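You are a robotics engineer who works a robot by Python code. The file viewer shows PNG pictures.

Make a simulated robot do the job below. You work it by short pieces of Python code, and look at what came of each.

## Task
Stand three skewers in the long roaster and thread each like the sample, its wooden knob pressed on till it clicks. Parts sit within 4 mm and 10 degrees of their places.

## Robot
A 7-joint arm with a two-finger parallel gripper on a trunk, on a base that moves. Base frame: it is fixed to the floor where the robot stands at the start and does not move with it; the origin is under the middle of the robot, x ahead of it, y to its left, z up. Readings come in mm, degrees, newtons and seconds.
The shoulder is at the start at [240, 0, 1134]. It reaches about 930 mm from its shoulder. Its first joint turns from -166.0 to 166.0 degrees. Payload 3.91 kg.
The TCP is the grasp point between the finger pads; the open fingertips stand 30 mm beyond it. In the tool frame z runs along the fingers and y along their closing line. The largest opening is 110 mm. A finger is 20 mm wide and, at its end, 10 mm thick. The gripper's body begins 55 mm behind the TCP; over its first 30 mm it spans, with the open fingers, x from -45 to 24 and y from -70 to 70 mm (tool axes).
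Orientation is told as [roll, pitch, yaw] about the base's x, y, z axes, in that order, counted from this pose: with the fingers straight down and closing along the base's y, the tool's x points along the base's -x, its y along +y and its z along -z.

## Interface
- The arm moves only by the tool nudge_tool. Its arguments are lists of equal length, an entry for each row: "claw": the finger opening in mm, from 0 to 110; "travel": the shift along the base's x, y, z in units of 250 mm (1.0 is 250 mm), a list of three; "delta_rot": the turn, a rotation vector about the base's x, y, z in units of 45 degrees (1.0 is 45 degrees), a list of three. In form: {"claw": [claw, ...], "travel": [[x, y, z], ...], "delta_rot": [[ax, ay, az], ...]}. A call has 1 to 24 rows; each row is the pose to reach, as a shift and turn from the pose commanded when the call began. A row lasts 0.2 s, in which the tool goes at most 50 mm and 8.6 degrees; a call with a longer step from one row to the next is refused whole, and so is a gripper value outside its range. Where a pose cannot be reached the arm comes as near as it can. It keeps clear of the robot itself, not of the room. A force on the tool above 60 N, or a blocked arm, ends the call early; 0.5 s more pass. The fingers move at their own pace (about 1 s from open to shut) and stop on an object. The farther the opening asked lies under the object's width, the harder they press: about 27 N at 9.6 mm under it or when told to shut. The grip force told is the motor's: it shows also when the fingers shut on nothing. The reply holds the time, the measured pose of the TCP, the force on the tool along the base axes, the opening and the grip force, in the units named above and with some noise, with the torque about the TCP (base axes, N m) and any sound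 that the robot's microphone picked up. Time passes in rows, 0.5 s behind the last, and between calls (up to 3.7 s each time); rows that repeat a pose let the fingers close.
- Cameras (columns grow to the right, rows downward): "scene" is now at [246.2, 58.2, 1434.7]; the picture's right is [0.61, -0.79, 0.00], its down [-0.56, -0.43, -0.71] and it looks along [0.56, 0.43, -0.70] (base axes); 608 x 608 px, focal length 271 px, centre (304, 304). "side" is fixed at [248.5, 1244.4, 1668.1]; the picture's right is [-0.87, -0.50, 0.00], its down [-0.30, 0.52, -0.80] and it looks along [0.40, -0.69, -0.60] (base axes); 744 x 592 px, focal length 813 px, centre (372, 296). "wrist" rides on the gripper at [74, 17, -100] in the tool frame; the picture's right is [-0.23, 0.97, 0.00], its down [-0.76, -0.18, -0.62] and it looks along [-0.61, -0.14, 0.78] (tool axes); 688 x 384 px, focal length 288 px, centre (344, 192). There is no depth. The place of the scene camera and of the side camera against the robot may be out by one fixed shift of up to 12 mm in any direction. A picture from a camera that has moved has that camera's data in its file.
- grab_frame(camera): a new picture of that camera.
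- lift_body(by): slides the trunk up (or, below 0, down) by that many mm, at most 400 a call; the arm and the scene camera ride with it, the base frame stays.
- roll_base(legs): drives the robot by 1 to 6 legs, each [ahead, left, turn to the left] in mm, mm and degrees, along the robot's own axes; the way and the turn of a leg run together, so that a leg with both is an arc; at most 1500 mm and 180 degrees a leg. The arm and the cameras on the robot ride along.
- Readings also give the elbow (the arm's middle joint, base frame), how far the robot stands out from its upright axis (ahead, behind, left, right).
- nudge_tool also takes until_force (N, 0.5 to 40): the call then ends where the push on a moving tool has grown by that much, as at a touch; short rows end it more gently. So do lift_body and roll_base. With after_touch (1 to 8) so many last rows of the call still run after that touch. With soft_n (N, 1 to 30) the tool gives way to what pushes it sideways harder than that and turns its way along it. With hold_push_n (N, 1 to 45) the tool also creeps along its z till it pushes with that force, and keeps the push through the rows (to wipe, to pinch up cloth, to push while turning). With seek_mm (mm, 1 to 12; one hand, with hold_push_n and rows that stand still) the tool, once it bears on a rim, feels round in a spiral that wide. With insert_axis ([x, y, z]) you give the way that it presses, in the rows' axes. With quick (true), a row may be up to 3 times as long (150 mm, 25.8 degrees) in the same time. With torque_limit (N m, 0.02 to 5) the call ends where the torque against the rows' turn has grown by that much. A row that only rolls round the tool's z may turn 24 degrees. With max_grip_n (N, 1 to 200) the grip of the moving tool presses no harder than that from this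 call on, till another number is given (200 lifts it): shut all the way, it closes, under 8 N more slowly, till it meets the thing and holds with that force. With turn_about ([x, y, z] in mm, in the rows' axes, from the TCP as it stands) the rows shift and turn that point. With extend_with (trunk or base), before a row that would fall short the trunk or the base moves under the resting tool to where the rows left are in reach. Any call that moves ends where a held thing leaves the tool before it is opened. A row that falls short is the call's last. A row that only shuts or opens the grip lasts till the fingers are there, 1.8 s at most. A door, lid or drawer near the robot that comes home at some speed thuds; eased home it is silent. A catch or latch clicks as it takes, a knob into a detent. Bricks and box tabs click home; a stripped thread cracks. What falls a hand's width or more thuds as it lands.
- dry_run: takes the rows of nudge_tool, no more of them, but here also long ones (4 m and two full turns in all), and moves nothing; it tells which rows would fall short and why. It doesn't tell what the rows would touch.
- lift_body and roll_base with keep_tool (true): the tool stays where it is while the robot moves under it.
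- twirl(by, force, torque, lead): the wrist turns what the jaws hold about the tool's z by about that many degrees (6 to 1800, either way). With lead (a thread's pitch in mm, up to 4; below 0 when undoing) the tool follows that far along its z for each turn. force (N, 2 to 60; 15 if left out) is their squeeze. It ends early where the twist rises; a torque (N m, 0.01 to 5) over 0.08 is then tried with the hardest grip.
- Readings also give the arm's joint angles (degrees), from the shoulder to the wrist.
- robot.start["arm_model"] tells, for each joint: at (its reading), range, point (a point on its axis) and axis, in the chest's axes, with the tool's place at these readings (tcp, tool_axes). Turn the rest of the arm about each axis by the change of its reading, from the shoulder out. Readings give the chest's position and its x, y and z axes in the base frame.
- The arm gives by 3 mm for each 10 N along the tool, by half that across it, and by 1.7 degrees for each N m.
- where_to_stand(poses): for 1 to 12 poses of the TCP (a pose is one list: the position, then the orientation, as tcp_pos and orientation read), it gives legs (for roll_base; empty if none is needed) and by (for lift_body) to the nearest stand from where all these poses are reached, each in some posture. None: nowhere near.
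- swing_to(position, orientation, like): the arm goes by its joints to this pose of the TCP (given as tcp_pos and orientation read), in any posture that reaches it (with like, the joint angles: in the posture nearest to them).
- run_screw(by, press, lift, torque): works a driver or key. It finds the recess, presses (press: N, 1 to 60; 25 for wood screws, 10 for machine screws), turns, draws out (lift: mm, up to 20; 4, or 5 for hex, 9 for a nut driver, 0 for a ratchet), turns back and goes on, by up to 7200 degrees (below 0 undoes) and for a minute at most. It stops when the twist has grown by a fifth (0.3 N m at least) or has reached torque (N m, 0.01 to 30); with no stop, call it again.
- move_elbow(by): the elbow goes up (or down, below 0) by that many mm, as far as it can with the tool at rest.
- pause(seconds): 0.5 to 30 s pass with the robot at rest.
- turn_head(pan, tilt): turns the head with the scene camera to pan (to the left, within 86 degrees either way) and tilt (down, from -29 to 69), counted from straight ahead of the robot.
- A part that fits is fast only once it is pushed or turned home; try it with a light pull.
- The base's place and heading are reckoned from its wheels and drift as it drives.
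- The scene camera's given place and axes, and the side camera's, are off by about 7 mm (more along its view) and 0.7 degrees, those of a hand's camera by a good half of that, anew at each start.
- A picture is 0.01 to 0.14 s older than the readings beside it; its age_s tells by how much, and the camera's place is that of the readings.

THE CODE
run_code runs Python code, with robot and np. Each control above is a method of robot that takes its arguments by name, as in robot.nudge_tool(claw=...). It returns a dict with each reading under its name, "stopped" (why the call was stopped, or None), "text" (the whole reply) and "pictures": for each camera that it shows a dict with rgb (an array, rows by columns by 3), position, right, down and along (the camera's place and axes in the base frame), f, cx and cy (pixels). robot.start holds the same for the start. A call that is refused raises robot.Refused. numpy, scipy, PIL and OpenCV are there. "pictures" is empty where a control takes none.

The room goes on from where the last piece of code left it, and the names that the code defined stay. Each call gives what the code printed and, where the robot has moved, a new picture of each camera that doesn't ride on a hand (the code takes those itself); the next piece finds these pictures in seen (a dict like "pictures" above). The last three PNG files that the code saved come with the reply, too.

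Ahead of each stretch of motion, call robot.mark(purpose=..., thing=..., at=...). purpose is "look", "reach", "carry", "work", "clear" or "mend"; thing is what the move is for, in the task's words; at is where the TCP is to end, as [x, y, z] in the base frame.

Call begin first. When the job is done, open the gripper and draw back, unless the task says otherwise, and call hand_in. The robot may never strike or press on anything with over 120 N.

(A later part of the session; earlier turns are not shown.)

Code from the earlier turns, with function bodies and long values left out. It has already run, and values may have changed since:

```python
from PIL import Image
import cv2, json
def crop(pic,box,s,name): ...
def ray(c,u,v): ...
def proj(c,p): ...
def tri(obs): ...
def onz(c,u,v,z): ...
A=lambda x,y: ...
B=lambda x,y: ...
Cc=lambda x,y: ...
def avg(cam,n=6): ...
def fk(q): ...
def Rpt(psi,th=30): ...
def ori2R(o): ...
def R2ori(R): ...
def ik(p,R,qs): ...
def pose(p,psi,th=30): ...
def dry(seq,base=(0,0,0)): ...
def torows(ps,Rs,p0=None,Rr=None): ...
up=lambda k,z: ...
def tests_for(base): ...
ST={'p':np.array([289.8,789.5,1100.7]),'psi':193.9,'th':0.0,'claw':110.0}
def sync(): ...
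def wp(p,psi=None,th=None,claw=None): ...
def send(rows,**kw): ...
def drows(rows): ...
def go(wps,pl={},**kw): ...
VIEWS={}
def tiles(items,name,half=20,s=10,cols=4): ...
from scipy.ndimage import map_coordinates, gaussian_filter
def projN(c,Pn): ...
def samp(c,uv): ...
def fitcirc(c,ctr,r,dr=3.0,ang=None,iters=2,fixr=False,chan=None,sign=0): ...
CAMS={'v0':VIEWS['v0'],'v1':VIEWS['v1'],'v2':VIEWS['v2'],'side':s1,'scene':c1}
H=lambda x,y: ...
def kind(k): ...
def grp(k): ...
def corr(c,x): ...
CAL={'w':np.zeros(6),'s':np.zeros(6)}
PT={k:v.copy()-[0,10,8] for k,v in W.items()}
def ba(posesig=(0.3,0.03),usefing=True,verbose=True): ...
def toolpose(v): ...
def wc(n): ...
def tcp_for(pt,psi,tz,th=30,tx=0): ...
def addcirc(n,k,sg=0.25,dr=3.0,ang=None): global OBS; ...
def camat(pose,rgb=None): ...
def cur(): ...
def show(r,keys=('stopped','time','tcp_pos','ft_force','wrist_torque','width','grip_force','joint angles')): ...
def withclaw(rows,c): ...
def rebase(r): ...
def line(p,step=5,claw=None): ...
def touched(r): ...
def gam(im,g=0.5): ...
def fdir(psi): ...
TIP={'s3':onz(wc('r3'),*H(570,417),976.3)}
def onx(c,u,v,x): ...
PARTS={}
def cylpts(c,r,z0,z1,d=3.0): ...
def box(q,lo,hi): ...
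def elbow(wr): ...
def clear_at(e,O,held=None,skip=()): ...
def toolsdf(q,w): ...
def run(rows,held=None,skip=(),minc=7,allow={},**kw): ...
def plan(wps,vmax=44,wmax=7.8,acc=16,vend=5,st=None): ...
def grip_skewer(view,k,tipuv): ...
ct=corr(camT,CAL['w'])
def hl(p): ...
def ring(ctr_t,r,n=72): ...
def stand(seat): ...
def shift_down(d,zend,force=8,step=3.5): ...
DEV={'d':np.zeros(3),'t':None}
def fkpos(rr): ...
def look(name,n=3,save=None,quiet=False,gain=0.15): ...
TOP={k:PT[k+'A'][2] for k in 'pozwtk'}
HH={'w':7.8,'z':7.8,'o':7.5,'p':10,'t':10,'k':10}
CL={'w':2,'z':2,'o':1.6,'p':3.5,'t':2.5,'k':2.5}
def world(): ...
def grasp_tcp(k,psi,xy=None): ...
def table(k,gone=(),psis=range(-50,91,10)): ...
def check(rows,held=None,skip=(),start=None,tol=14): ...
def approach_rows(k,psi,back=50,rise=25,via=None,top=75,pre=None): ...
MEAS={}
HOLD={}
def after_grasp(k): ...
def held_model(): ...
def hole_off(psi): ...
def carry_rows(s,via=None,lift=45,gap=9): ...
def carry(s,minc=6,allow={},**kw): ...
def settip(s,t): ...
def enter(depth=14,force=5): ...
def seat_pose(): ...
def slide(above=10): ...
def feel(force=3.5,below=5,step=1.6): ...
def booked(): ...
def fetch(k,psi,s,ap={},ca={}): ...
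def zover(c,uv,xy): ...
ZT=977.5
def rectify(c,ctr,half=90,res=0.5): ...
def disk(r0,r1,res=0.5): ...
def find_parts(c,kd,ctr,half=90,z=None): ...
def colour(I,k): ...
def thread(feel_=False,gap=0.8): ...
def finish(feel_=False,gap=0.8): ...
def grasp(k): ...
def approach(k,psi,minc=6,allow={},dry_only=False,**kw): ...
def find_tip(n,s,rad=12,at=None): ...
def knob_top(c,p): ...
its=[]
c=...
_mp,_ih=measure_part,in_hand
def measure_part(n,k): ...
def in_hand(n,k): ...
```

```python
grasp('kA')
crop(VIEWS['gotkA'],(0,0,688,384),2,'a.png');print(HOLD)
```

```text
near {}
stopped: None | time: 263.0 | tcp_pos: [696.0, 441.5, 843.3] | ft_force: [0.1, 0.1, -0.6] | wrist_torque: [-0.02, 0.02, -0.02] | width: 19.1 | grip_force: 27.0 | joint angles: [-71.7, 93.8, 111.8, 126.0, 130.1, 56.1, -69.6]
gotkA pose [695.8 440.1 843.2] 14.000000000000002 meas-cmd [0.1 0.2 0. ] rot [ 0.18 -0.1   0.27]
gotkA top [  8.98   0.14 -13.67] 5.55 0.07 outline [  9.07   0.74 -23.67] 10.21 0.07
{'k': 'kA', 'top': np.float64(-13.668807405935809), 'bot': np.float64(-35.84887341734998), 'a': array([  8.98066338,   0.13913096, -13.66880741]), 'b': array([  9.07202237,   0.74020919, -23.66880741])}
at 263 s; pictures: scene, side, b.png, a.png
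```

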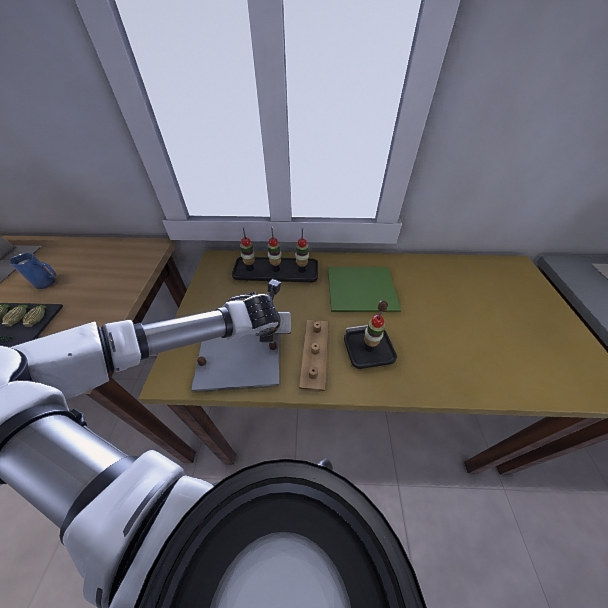

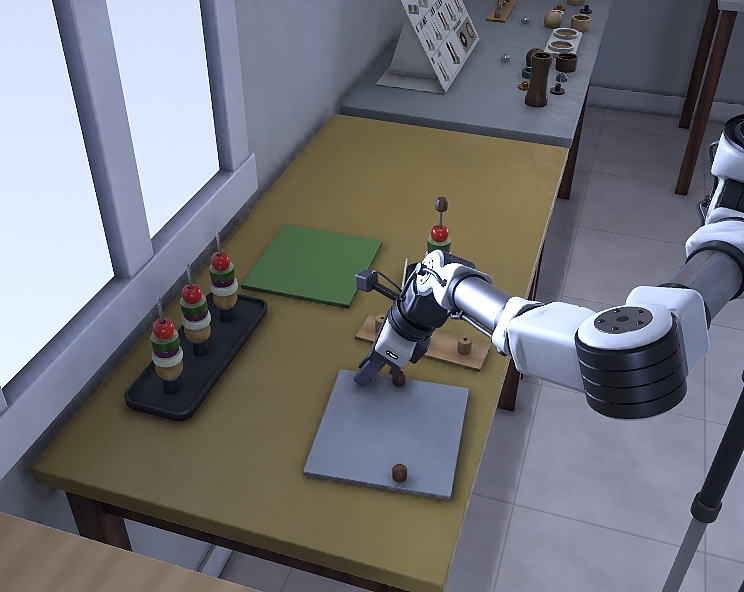

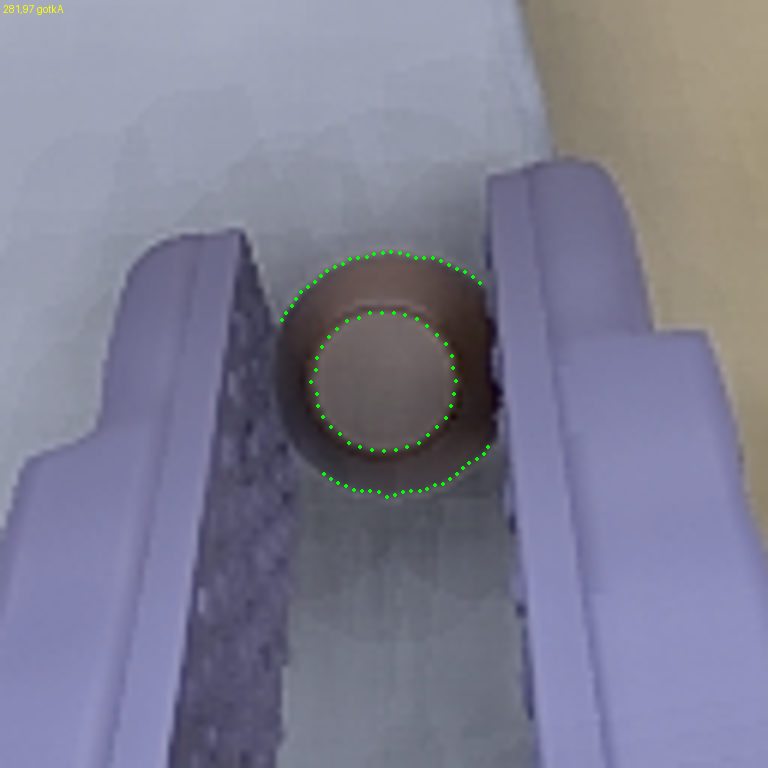

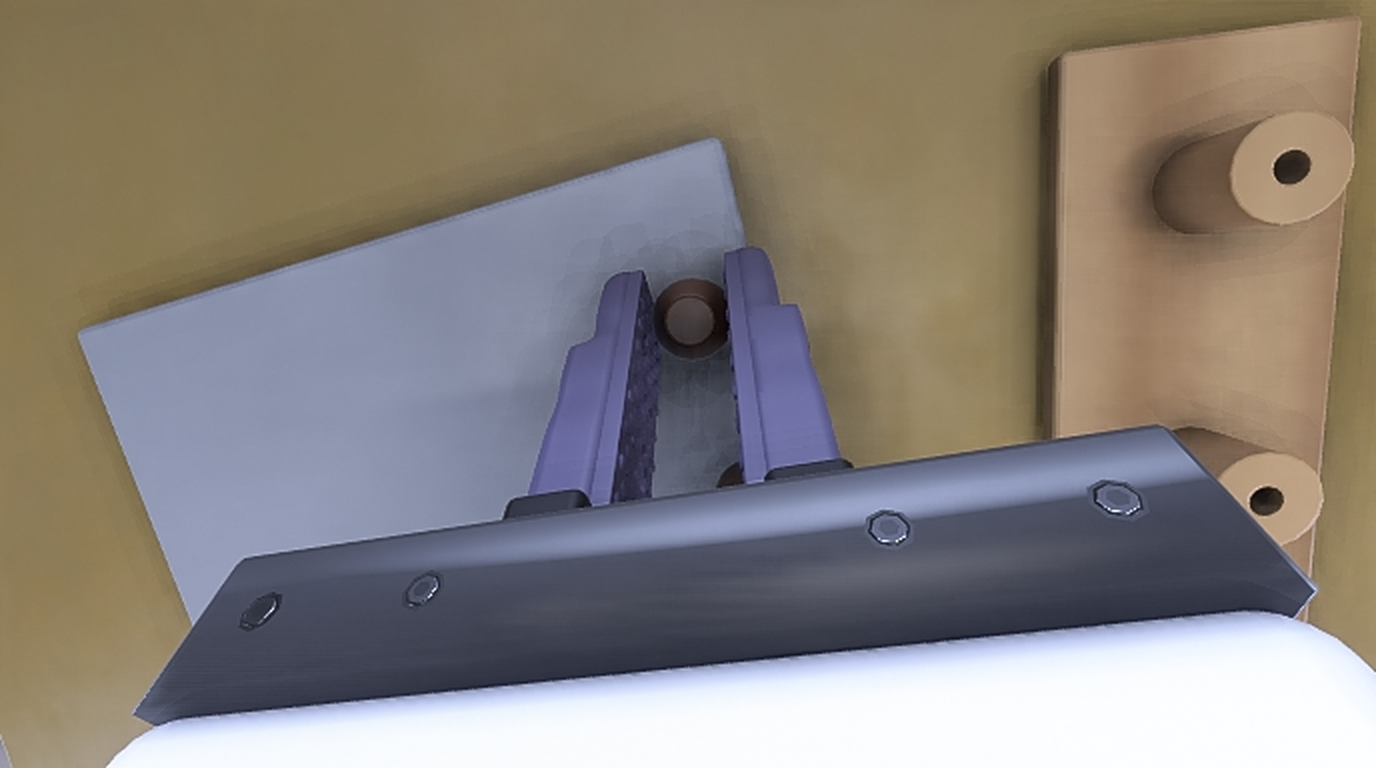

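```python
def hole_off(psi):
    a,b=HOLD['a'],HOLD['b'];k=HOLD['k'][0]
    h=(a+b)/2 if k!='k' else np.array([b[0],a[1]])
    return h[0]*fdir(psi)+0.5*h[1]*fdir(psi+90)
carry('s1')
t,it=find_tip('atkA','s1');HOLD['tip']=t;tiles([it],'c.png',half=16,s=12,cols=1)
```

```text
rows 12 near: {'held-rods1': 12.2}
stopped: None | time: 265.8 | tcp_pos: [952.9, 418.2, 1023.3] | ft_force: [-0.1, -0.3, 0.3] | wrist_torque: [0.03, 0.01, -0.01] | width: 19.1 | grip_force: 26.7 | joint angles: [-37.4, 102.2, 95.8, 75.8, 96.0, 63.4, -40.6]
atkA pose [ 953.2  417.5 1022.8] 12.000000000000002 meas-cmd [-0.2 -0.9  0.5] rot [ 0.13 -0.27  0.25]
atkA top [  9.03   0.17 -13.67] 5.58 0.08 outline [  8.84   0.58 -23.67] 10.54 0.1
s1 tip [980.9 422.9 977.5] d [-0.  -1.3] lean [-0.  -2.3] score 115
at 266 s; pictures: scene, side, a.png, b.png, c.png
```

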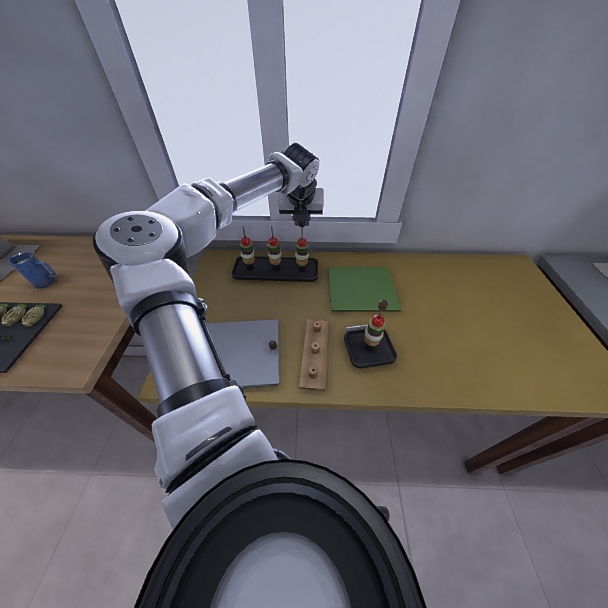

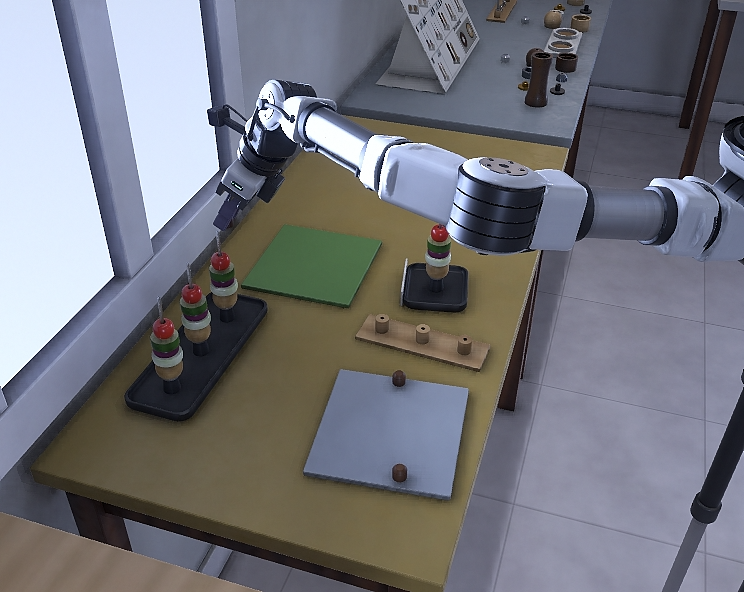

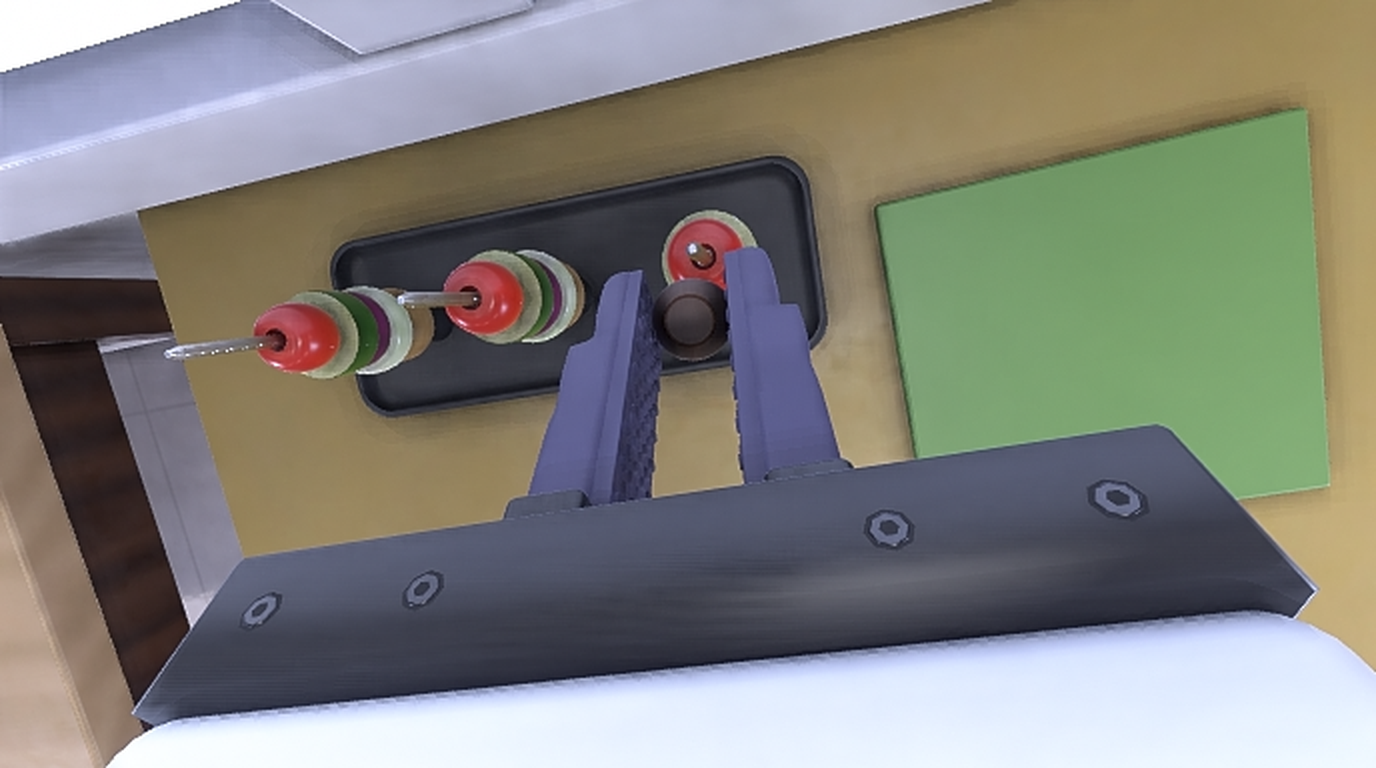

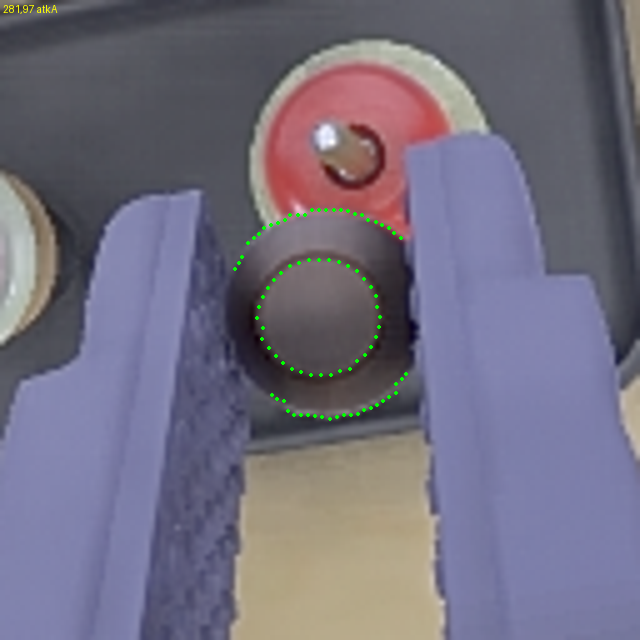

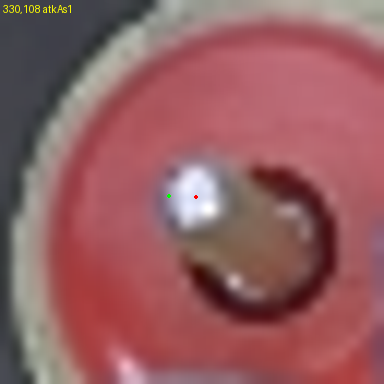

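```python
def zact(r): return (r['tcp_pos'][2]+fkpos(r)[2])/2
def knob_on(depth=17,force=4,step=2.0):
    k,s=HOLD['k'],HOLD['s'];psi=ST['psi'];settip(s,HOLD['tip']);a0,b0=HOLD['a'].copy(),HOLD['b'].copy()
    HOLD['b'][0]=(a0[0]+b0[0])/2
    over=np.r_[TIP[s][:2],ZT-HOLD['bot']]-hole_off(psi)-0.5*DEV['d'];HOLD['over']=over
    rows=plan([wp(over-6*fdir(psi)+[0,0,7]),wp(over+[0,0,3.5])],vmax=4.8,wmax=1,acc=8,vend=2.5)
    zs=np.arange(3.5-step,-depth-0.01,-step);dn=np.tile(rows[-1],(len(zs),1));dn[:,2]=over[2]+zs
    r=send(np.vstack([rows,dn]),until_force=force);show(r)
    if r['stopped']: ST['p'][2]=zact(r);sync()
    print('knob bottom %.1f below the tip; top at %.1f'%(ZT-HOLD['bot']-zact(r),zact(r)+HOLD['top']))
    c=look('in'+k,save='a.png',gain=0);it=in_hand('in'+k,k);tiles([it],'c.png',half=50,s=6,cols=1);print('moved in hand',(HOLD['a']-a0).round(2));HOLD.update(a=a0,b=b0)
    crop(avg('side'),(120,170,300,400),4,'b.png');return r
r=knob_on();print(r['text'])
```

```text
stopped: None | time: 269.3 | tcp_pos: [972.0, 423.5, 999.4] | ft_force: [-0.1, 0.4, 2.1] | wrist_torque: [0.06, -0.01, 0.01] | width: 18.5 | grip_force: 27.0 | joint angles: [-34.6, 99.7, 97.3, 70.7, 97.0, 61.7, -38.6]
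  >> ['heard: snap']
knob bottom 13.7 below the tip; top at 986.0
inkA pose [971.5 421.8 999.2] 12.000000000000002 meas-cmd [-0.8  0.6  3. ] rot [ 0.12 -0.38  0.16]
inkA top [  9.03   0.18 -13.67] 5.57 0.07 outline [  9.08   0.57 -23.67] 10.38 0.13
moved in hand [0.   0.01 0.  ]
time: 269.3
tcp_pos: [972.0, 423.5, 999.4]
orientation: [0.0, 30.4, -167.9]
ft_force: [-0.1, 0.4, 2.1]
wrist_torque: [0.06, -0.01, 0.01]
width: 18.5
grip_force: 27.0
joint angles: [-34.6, 99.7, 97.3, 70.7, 97.0, 61.7, -38.6]
elbow: [520.9, 497.5, 1191.1]
joints allow a turn about the tool's z of: [210.0, -130.0]
trunk travel left (down, up): [-652.0, 30.0]
robot x, y, heading: [29.9, 198.3, 14.0]
stands out: [999.0, 340.0, 340.0, 340.0]
chest position: [163.4, 229.7, 1135.4]
chest axes: [[0.9705, 0.2413, 0.0002], [-0.2413, 0.9705, -0.0001], [-0.0002, 0.0, 1.0]]
head pan, tilt: [0.1, 48.0]
heard: snap
at 269 s; pictures: scene, side, a.png, c.png, b.png
```

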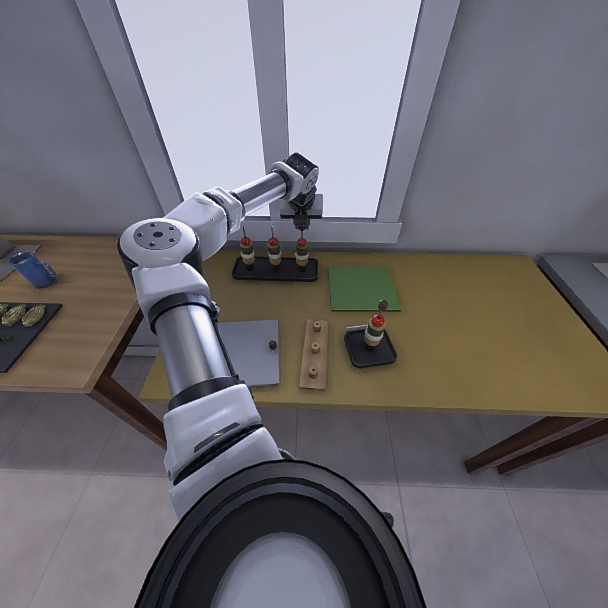

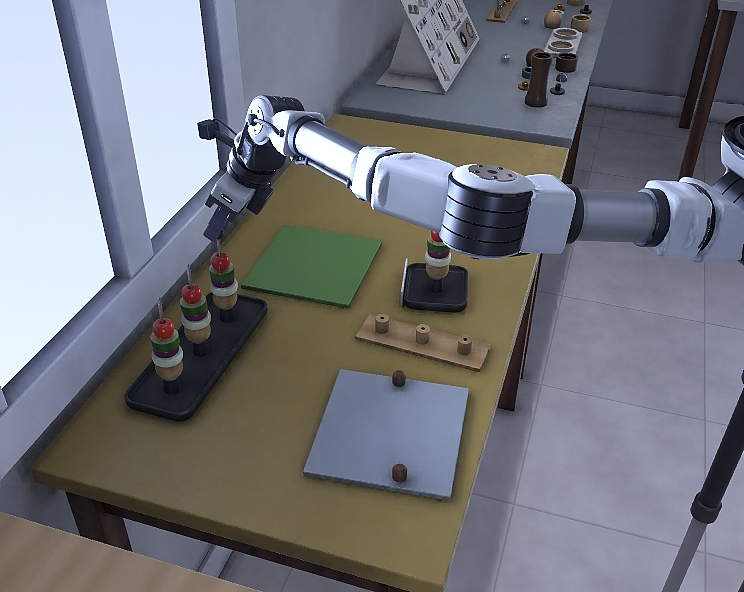

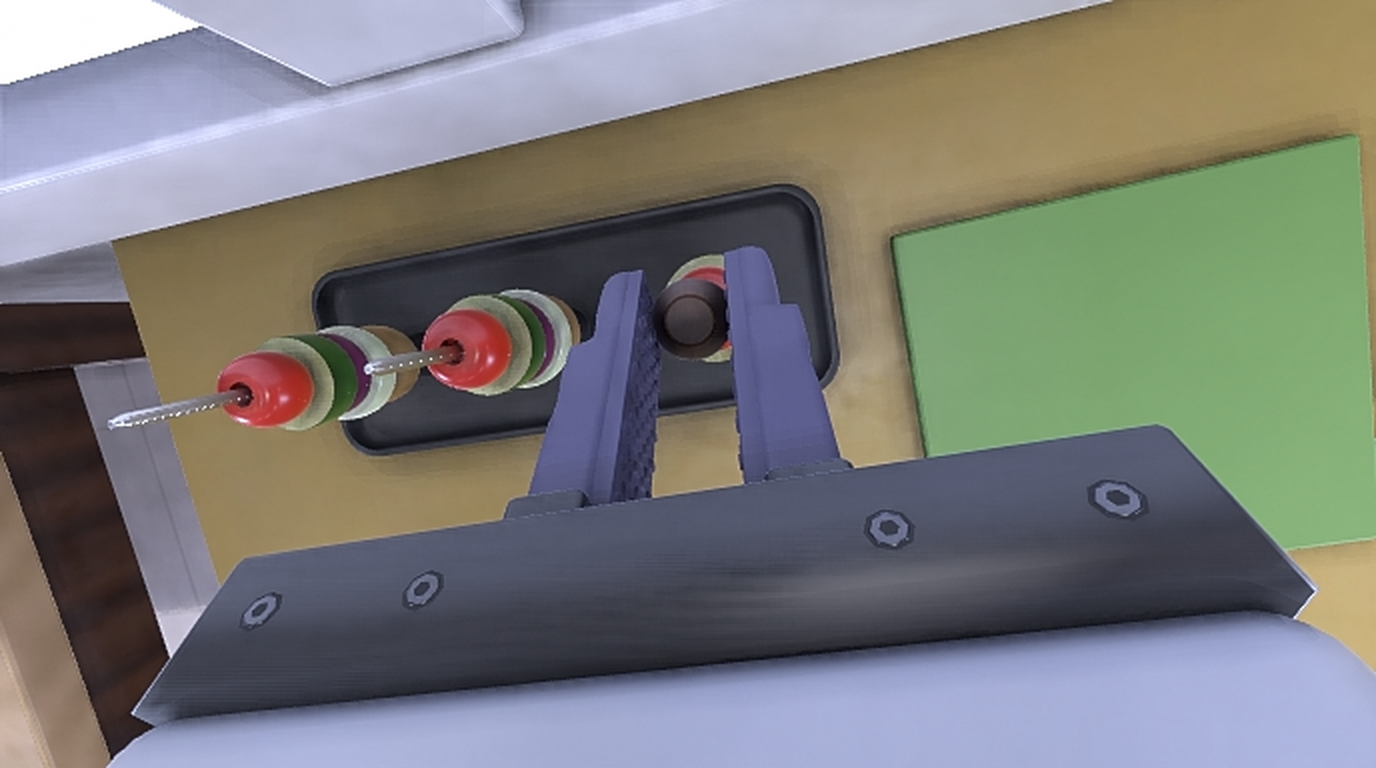

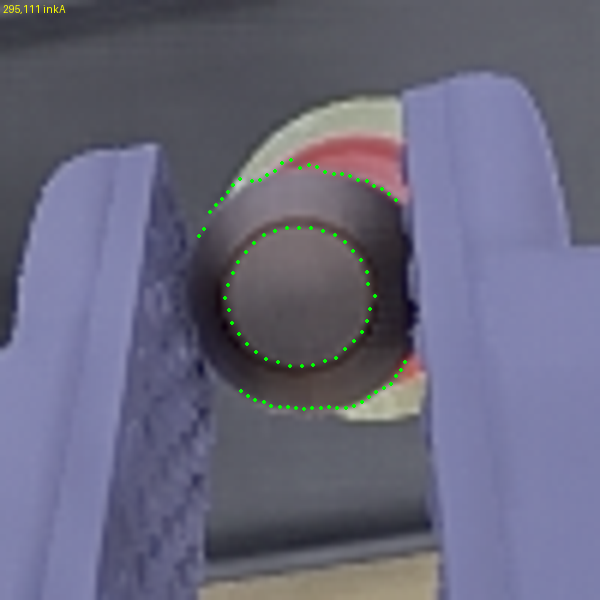

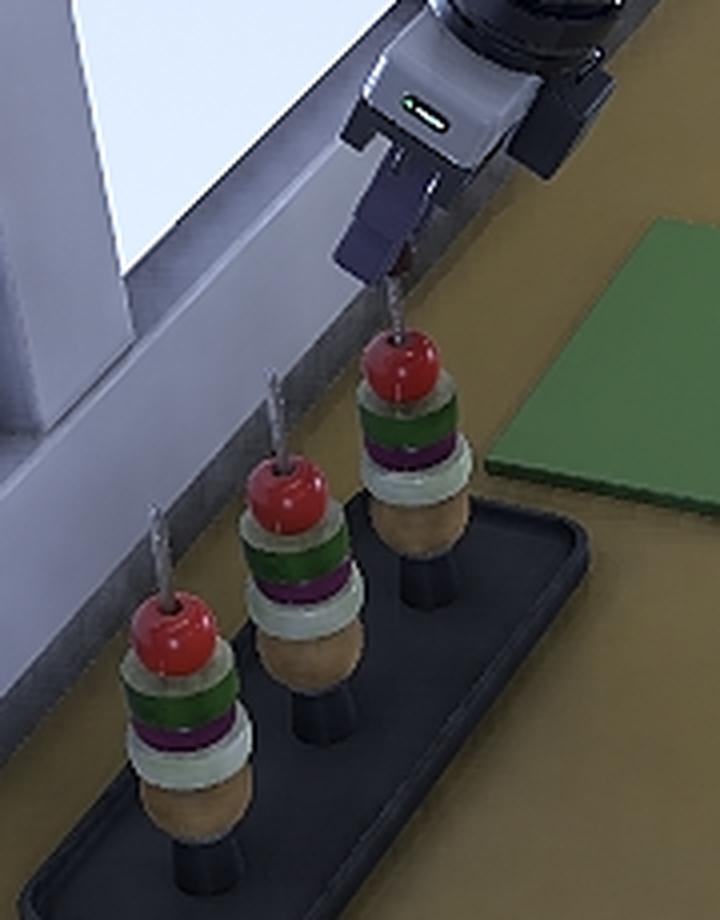

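```python
z0=zact(r);robot.mark(purpose='work',thing='wooden knob',at=(ST['p']+[0,0,0]).round().tolist())
r=send(line(ST['p']+[0,0,-5],1.25),until_force=8);show(r);print('sank',round(z0-zact(r),2),'cmd',ST['p'].round(1))
c=look('prkA',save='a.png',gain=0);a0,b0=HOLD['a'].copy(),HOLD['b'].copy();in_hand('prkA','kA');HOLD.update(a=a0,b=b0)
SD0=avg('side',6);crop(SD0,(120,170,300,400),4,'b.png')
```

```text
stopped: stopped in row 4: the force on the tool changed by as much as was asked; the commanded pose now lies on the row's line, as far along as the tool got | time: 270.7 | tcp_pos: [971.1, 422.2, 999.7] | ft_force: [-0.4, 0.6, 2.8] | wrist_torque: [0.08, -0.02, 0.03] | width: 18.5 | grip_force: 27.0 | joint angles: [-34.5, 99.6, 97.3, 70.7, 97.0, 61.7, -38.7]
  >> ["stopped in row 4: the force on the tool changed by as much as was asked; the commanded pose now lies on the row's line, as far along as the tool got"]
sank 0.39 cmd [972.2 421.3 991.7]
prkA pose [971.5 420.7 997.8] 12.000000000000002 meas-cmd [-0.9 -0.7  7.2] rot [ 0.19 -0.43  0.15]
prkA top [  9.07   0.14 -13.67] 5.58 0.07 outline [  9.06   0.54 -23.67] 10.33 0.1
at 271 s; pictures: scene, side, a.png, b.png
```

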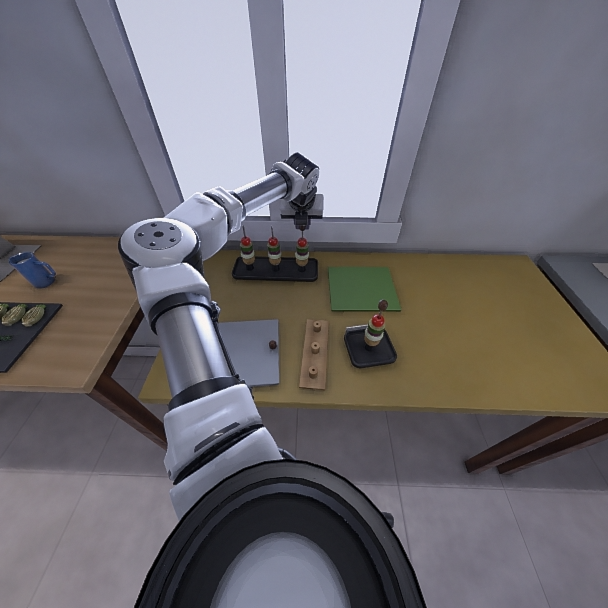

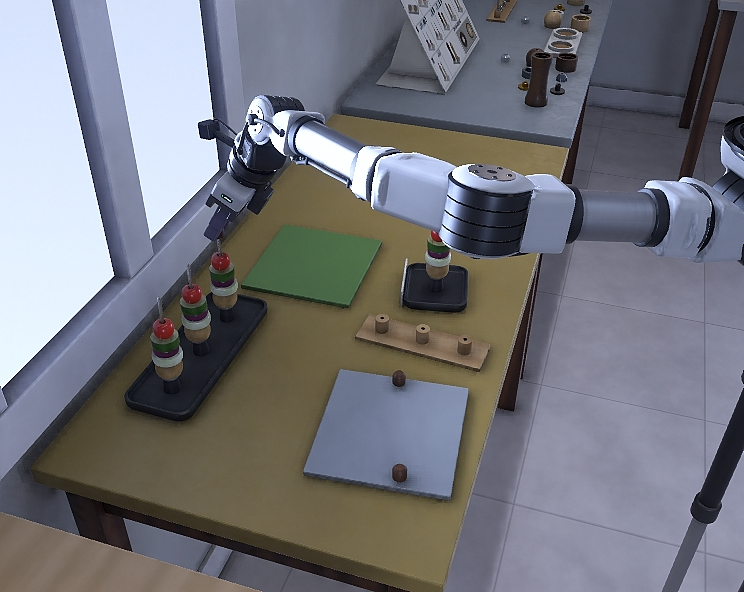

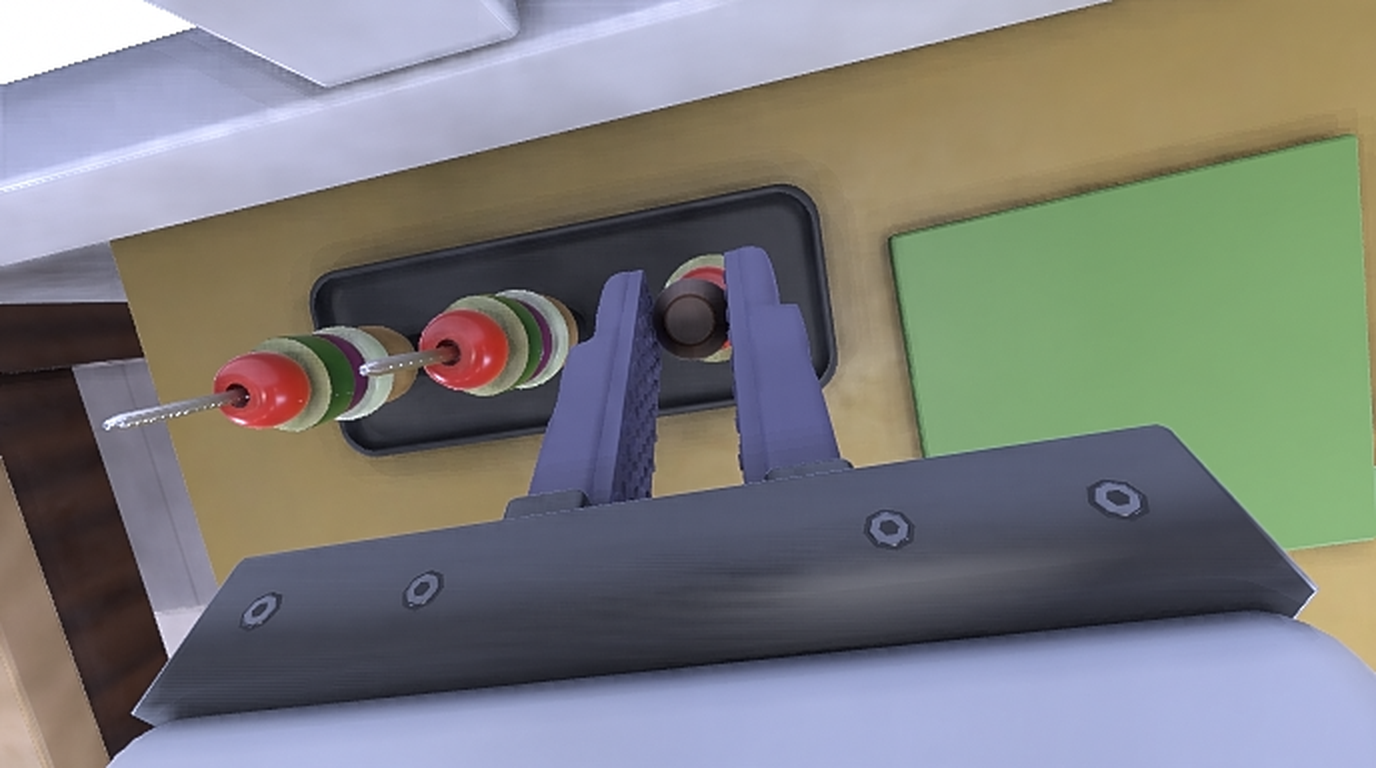

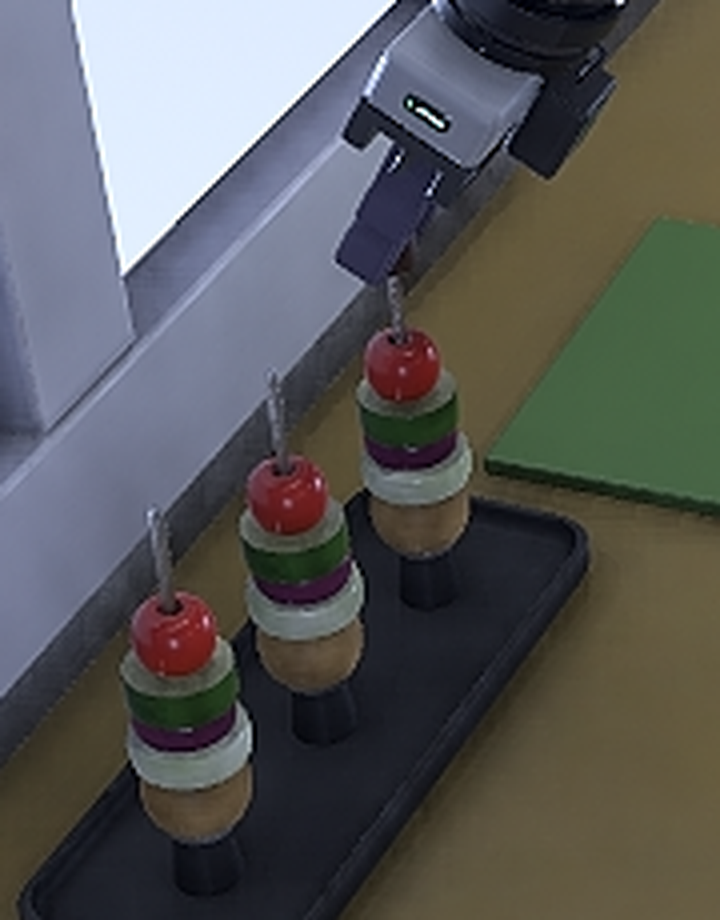

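```python
def upright(): return PT['R'+HOLD['s']][:2]-hole_off(ST['psi'])[:2]
def stack_shift(A,B,s):
    """rise of the vegetables of skewer s between two side pictures, in mm"""
    cs=corr(A,CAL['s']);p=np.r_[PT['R'+s][:2],885];u=proj(cs,p);v=proj(cs,p+[0,0,1])-np.array(u);u0,v0=int(u[0]),int(u[1])
    f=lambda I:cv2.resize(I['rgb'][v0-28:v0+28,u0-18:u0+18].astype(np.float32),None,fx=8,fy=8,interpolation=cv2.INTER_CUBIC)
    a,b=f(A),f(B);M=cv2.matchTemplate(b,a[80:-80,72:-72],cv2.TM_SQDIFF);j=np.unravel_index(M.argmin(),M.shape)
    return round((j[0]-80)/8/v[1],1),(j[1]-72)/8
zs=zact(r);HOLD['zs']=zs;ST['p'][2]=997.5;sync()
e=np.r_[(upright()+ST['p'][:2])/2,zs+4.5]
robot.mark(purpose='work',thing='wooden knob',at=e.round().tolist())
r=send(line(e,2.5),until_force=7);show(r);print('rose',round(zact(r)-zs,2))
c=look('pukA',save='a.png',gain=0);SD1=avg('side',6);print('stack rose',stack_shift(SD0,SD1,'s1'))
Image.fromarray(np.hstack([SD0['rgb'][200:340,190:260],SD1['rgb'][200:340,190:260]])).resize((980,980),Image.BICUBIC).save('b.png')
for s in ('s2','s3'): find_tip('pukA',s)
```

```text
stopped: None | time: 271.8 | tcp_pos: [972.1, 423.7, 1004.1] | ft_force: [0.2, 0.3, -0.2] | wrist_torque: [-0.02, 0.04, 0.02] | width: 18.5 | grip_force: 26.8 | joint angles: [-34.6, 99.9, 97.0, 70.5, 96.5, 62.1, -38.3]
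rose 4.24
pukA pose [ 971.8  422.2 1003.3] 12.000000000000002 meas-cmd [-0.5 -0.1 -0.5] rot [ 0.13 -0.21  0.22]
stack rose (np.float64(3.2), np.float64(-0.625))
s2 tip [964.5 512.9 977.5] d [-0.1 -0.8] lean [ 0.4 -1.1] score 68
s3 tip [945.9 594.9 977.5] d [ 0.5 -5.1] lean [-1.1 -6.6] score 51
at 272 s; pictures: scene, side, a.png, b.png
```

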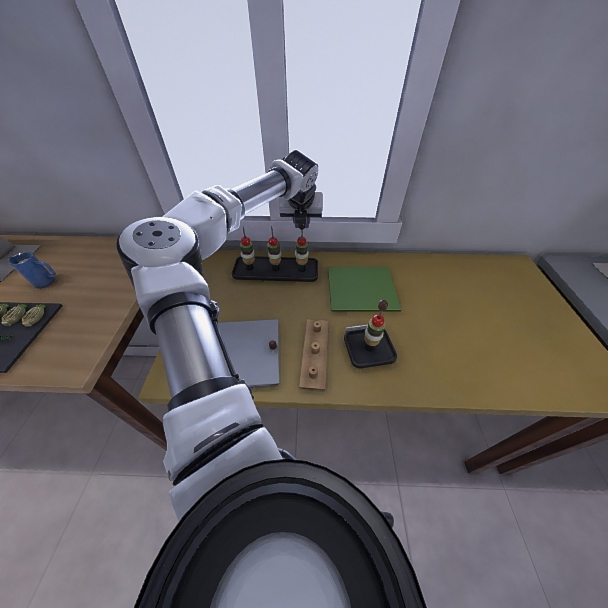

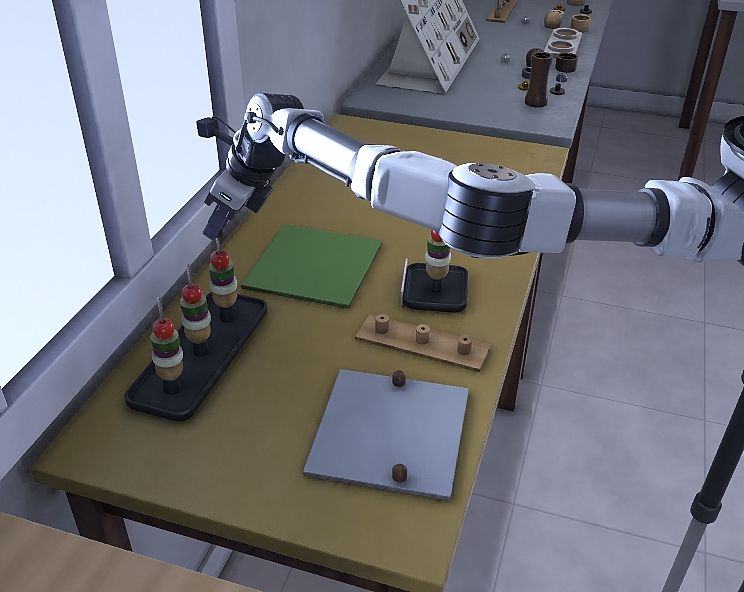

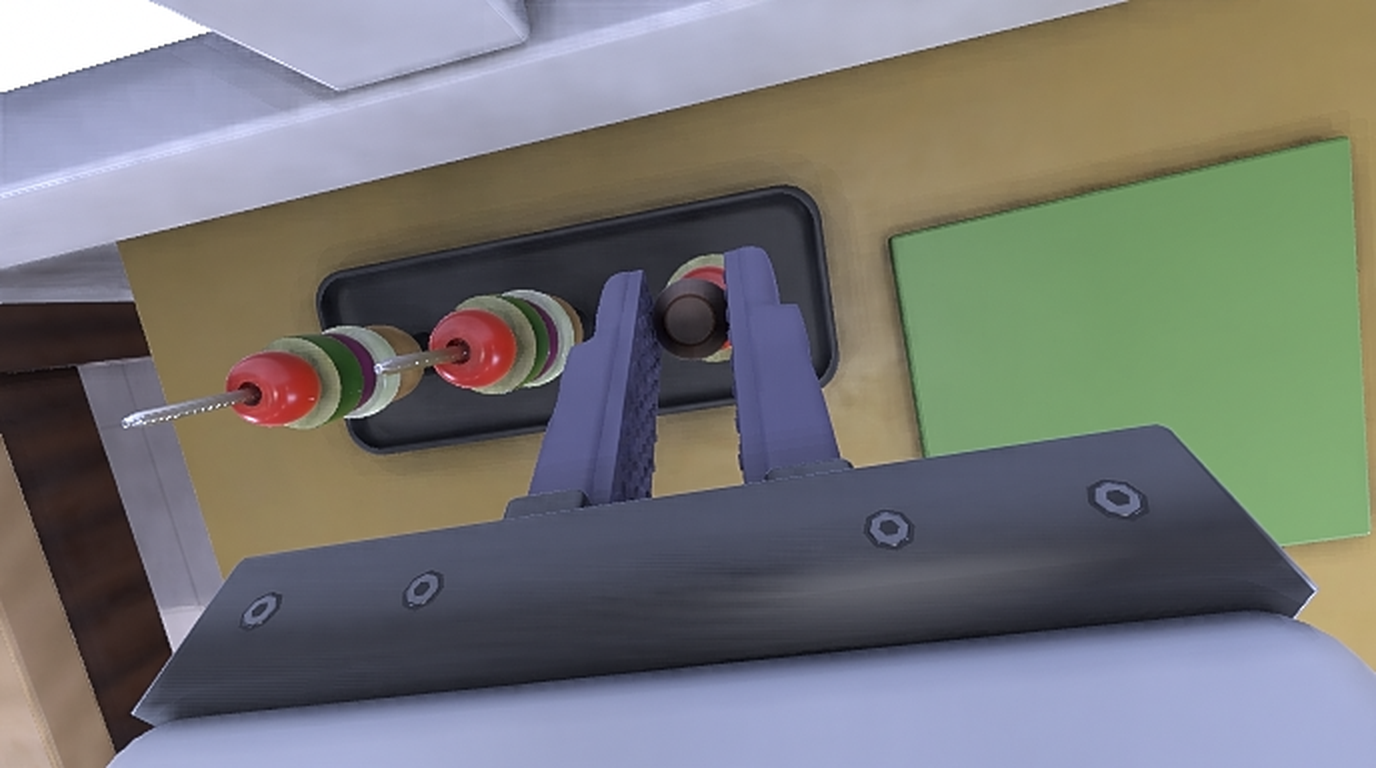

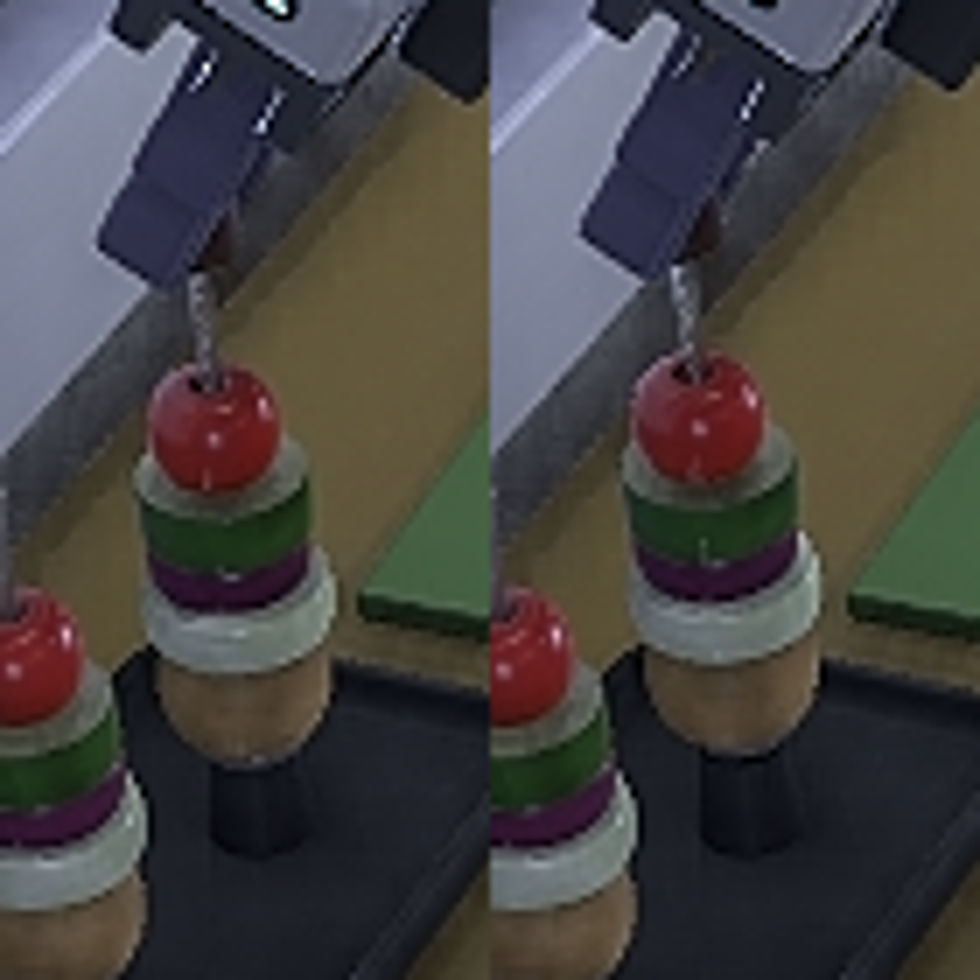

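```python
def set_back():
    e=np.r_[upright()-0.5*DEV['d'][:2],HOLD['zs']-1.5]
    robot.mark(purpose='carry',thing='skewer',at=np.r_[e[:2],HOLD['zs']].round().tolist())
    r=send(line(e,2.0),until_force=4);show(r)
    if r['stopped']: ST['p'][2]=zact(r);sync()
    print('above seat',round(zact(r)-HOLD['zs'],2));return r
r=set_back();c=look('dnkA',save='a.png',gain=0);SD2=avg('side',6);print('stack',stack_shift(SD0,SD2,'s1'))
settip('s1',np.r_[(c['tp']+hole_off(12))[:2],ZT]);print(TIP['s1'],PT['Rs1'])
booked();print(approach('kB',14,dry_only=True,rise=12,top=70))
```

```text
stopped: None | time: 273.0 | tcp_pos: [973.8, 424.8, 998.6] | ft_force: [-0.9, 0.4, 2.2] | wrist_torque: [-0.1, 0.02, 0.01] | width: 18.5 | grip_force: 26.4 | joint angles: [-34.5, 99.5, 97.1, 70.1, 96.7, 61.7, -38.0]
above seat 0.01
dnkA pose [972.8 423.4 999. ] 12.000000000000002 meas-cmd [0.4 0.1 1.5] rot [-0.05 -0.28  0.24]
stack (np.float64(-0.5), np.float64(-0.875))
[981.44100694 425.36389701 977.5       ] [980.90203875 425.19921422 836.89600314]
rows 12 every row is in reach near: {'finger-knobs1': (6.7, 1.0), 'finger-kB': (9.0, 12.0)}
True
at 273 s; pictures: scene, side, a.png
```

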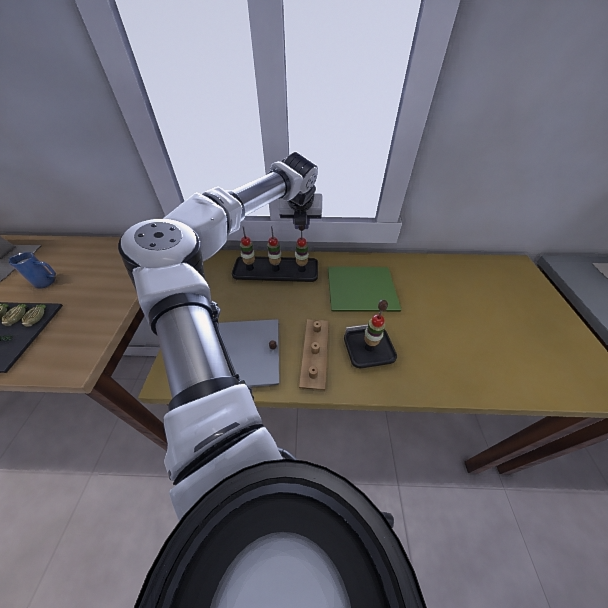

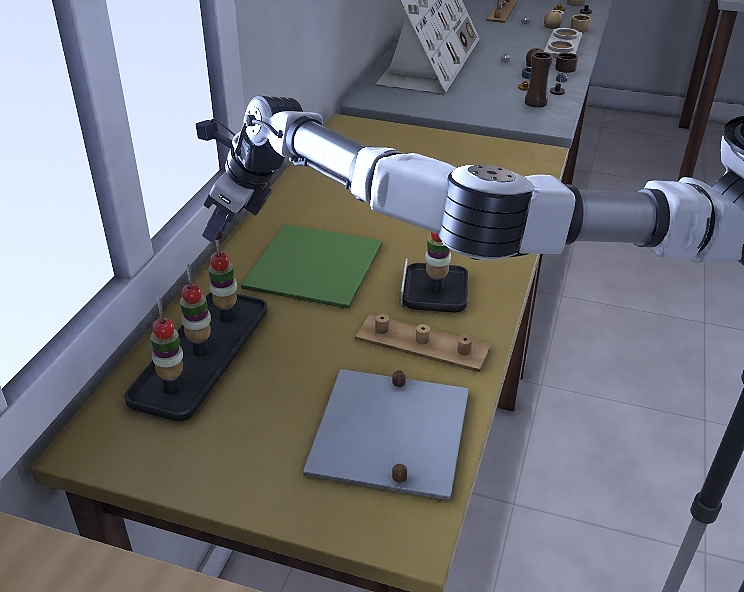

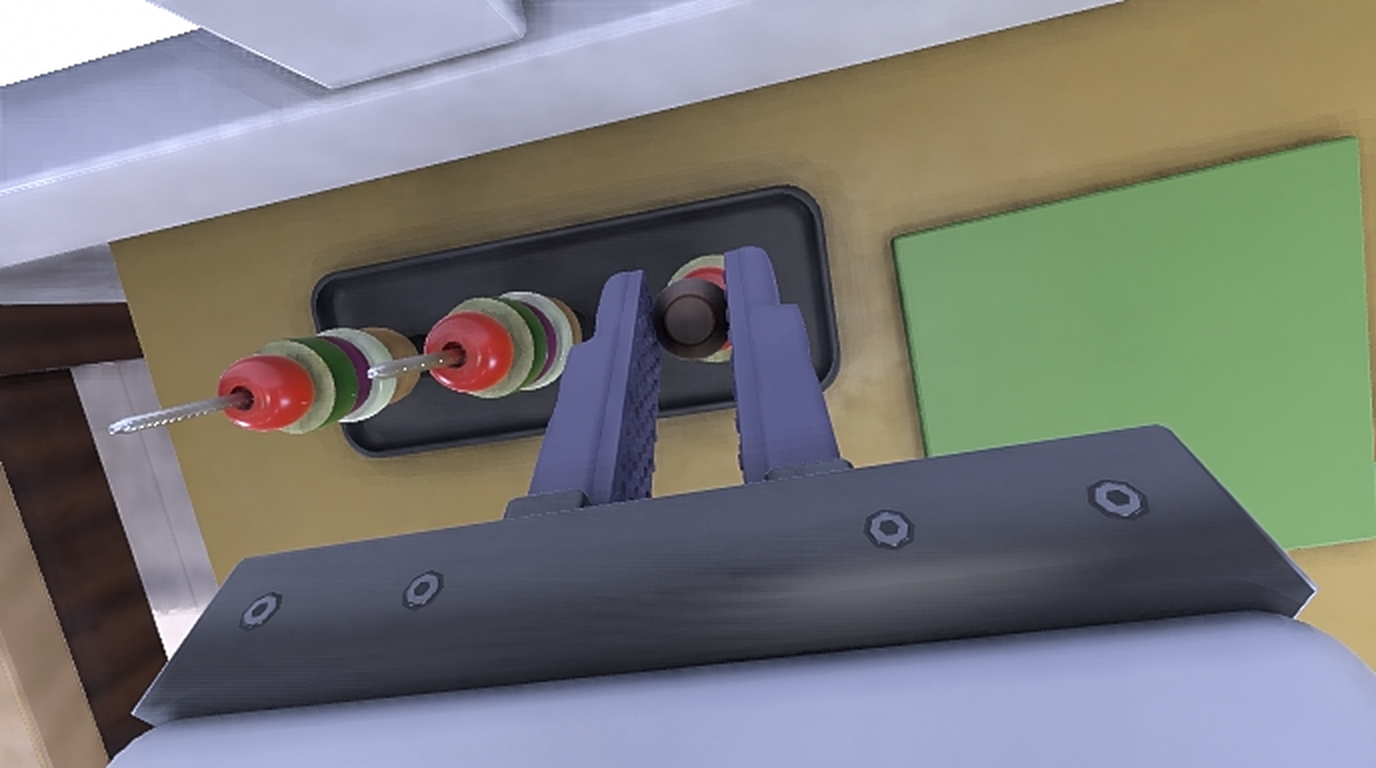

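```python
PARTS['kB']=PARTS['kB']+[-1.0,0.5]
fetch('kB',14,'s2',ap=dict(rise=12,top=70))
```

```text
rows 12 every row is in reach near: {'finger-knobs1': (6.7, 1.0), 'finger-kB': (9.0, 12.0)}
stopped: None | time: 276.8 | tcp_pos: [646.6, 422.0, 865.4] | ft_force: [-1.0, -0.1, -0.2] | wrist_torque: [0.01, -0.02, -0.01] | width: 32.7 | grip_force: 0.1 | joint angles: [-77.0, 96.7, 111.0, 136.1, 131.2, 58.6, -73.4]
prekB pose [647.6 421.3 865.7] 14.0 meas-cmd [-1.4 -0.7 -0.7] rot [0.03 0.03 0.15]
kB top at [656.9 425.2 829.6] d [-0.1  1.2] r 5.54 0.05 outline [656.9 425.8 817.6] 10.47 0.14
near {}
stopped: None | time: 279.1 | tcp_pos: [650.2, 423.9, 841.8] | ft_force: [-0.4, 0.0, -1.1] | wrist_torque: [0.0, -0.01, 0.01] | width: 18.6 | grip_force: 26.9 | joint angles: [-76.3, 94.0, 113.8, 134.4, 134.8, 58.3, -73.5]
gotkB pose [649.8 422.9 842.2] 14.0 meas-cmd [ 0.7 -0.5 -0.1] rot [0.09 0.04 0.1 ]
gotkB top [  7.45   0.17 -12.63] 5.57 0.07 outline [  7.51   0.58 -22.63] 10.23 0.11
rows 12 near: {'held-rods2': 12.2}
stopped: None | time: 282.0 | tcp_pos: [938.6, 509.4, 1023.5] | ft_force: [-0.1, -1.2, 0.3] | wrist_torque: [-0.02, 0.02, 0.02] | width: 18.6 | grip_force: 27.6 | joint angles: [-43.3, 101.8, 96.0, 71.3, 92.0, 62.0, -31.4]
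atkB pose [ 938.7  508.6 1023.2] 14.0 meas-cmd [-0.1  1.6  2.2] rot [0.02 0.04 0.12]
atkB top [  7.53   0.22 -12.63] 5.59 0.11 outline [  7.33   0.49 -22.63] 10.49 0.15
s2 tip [964.1 513.3 977.5] d [-0.4 -0.4] lean [ 0.1 -0.7] score 121
at 282 s; pictures: scene, side, a.png, b.png, c.png
```

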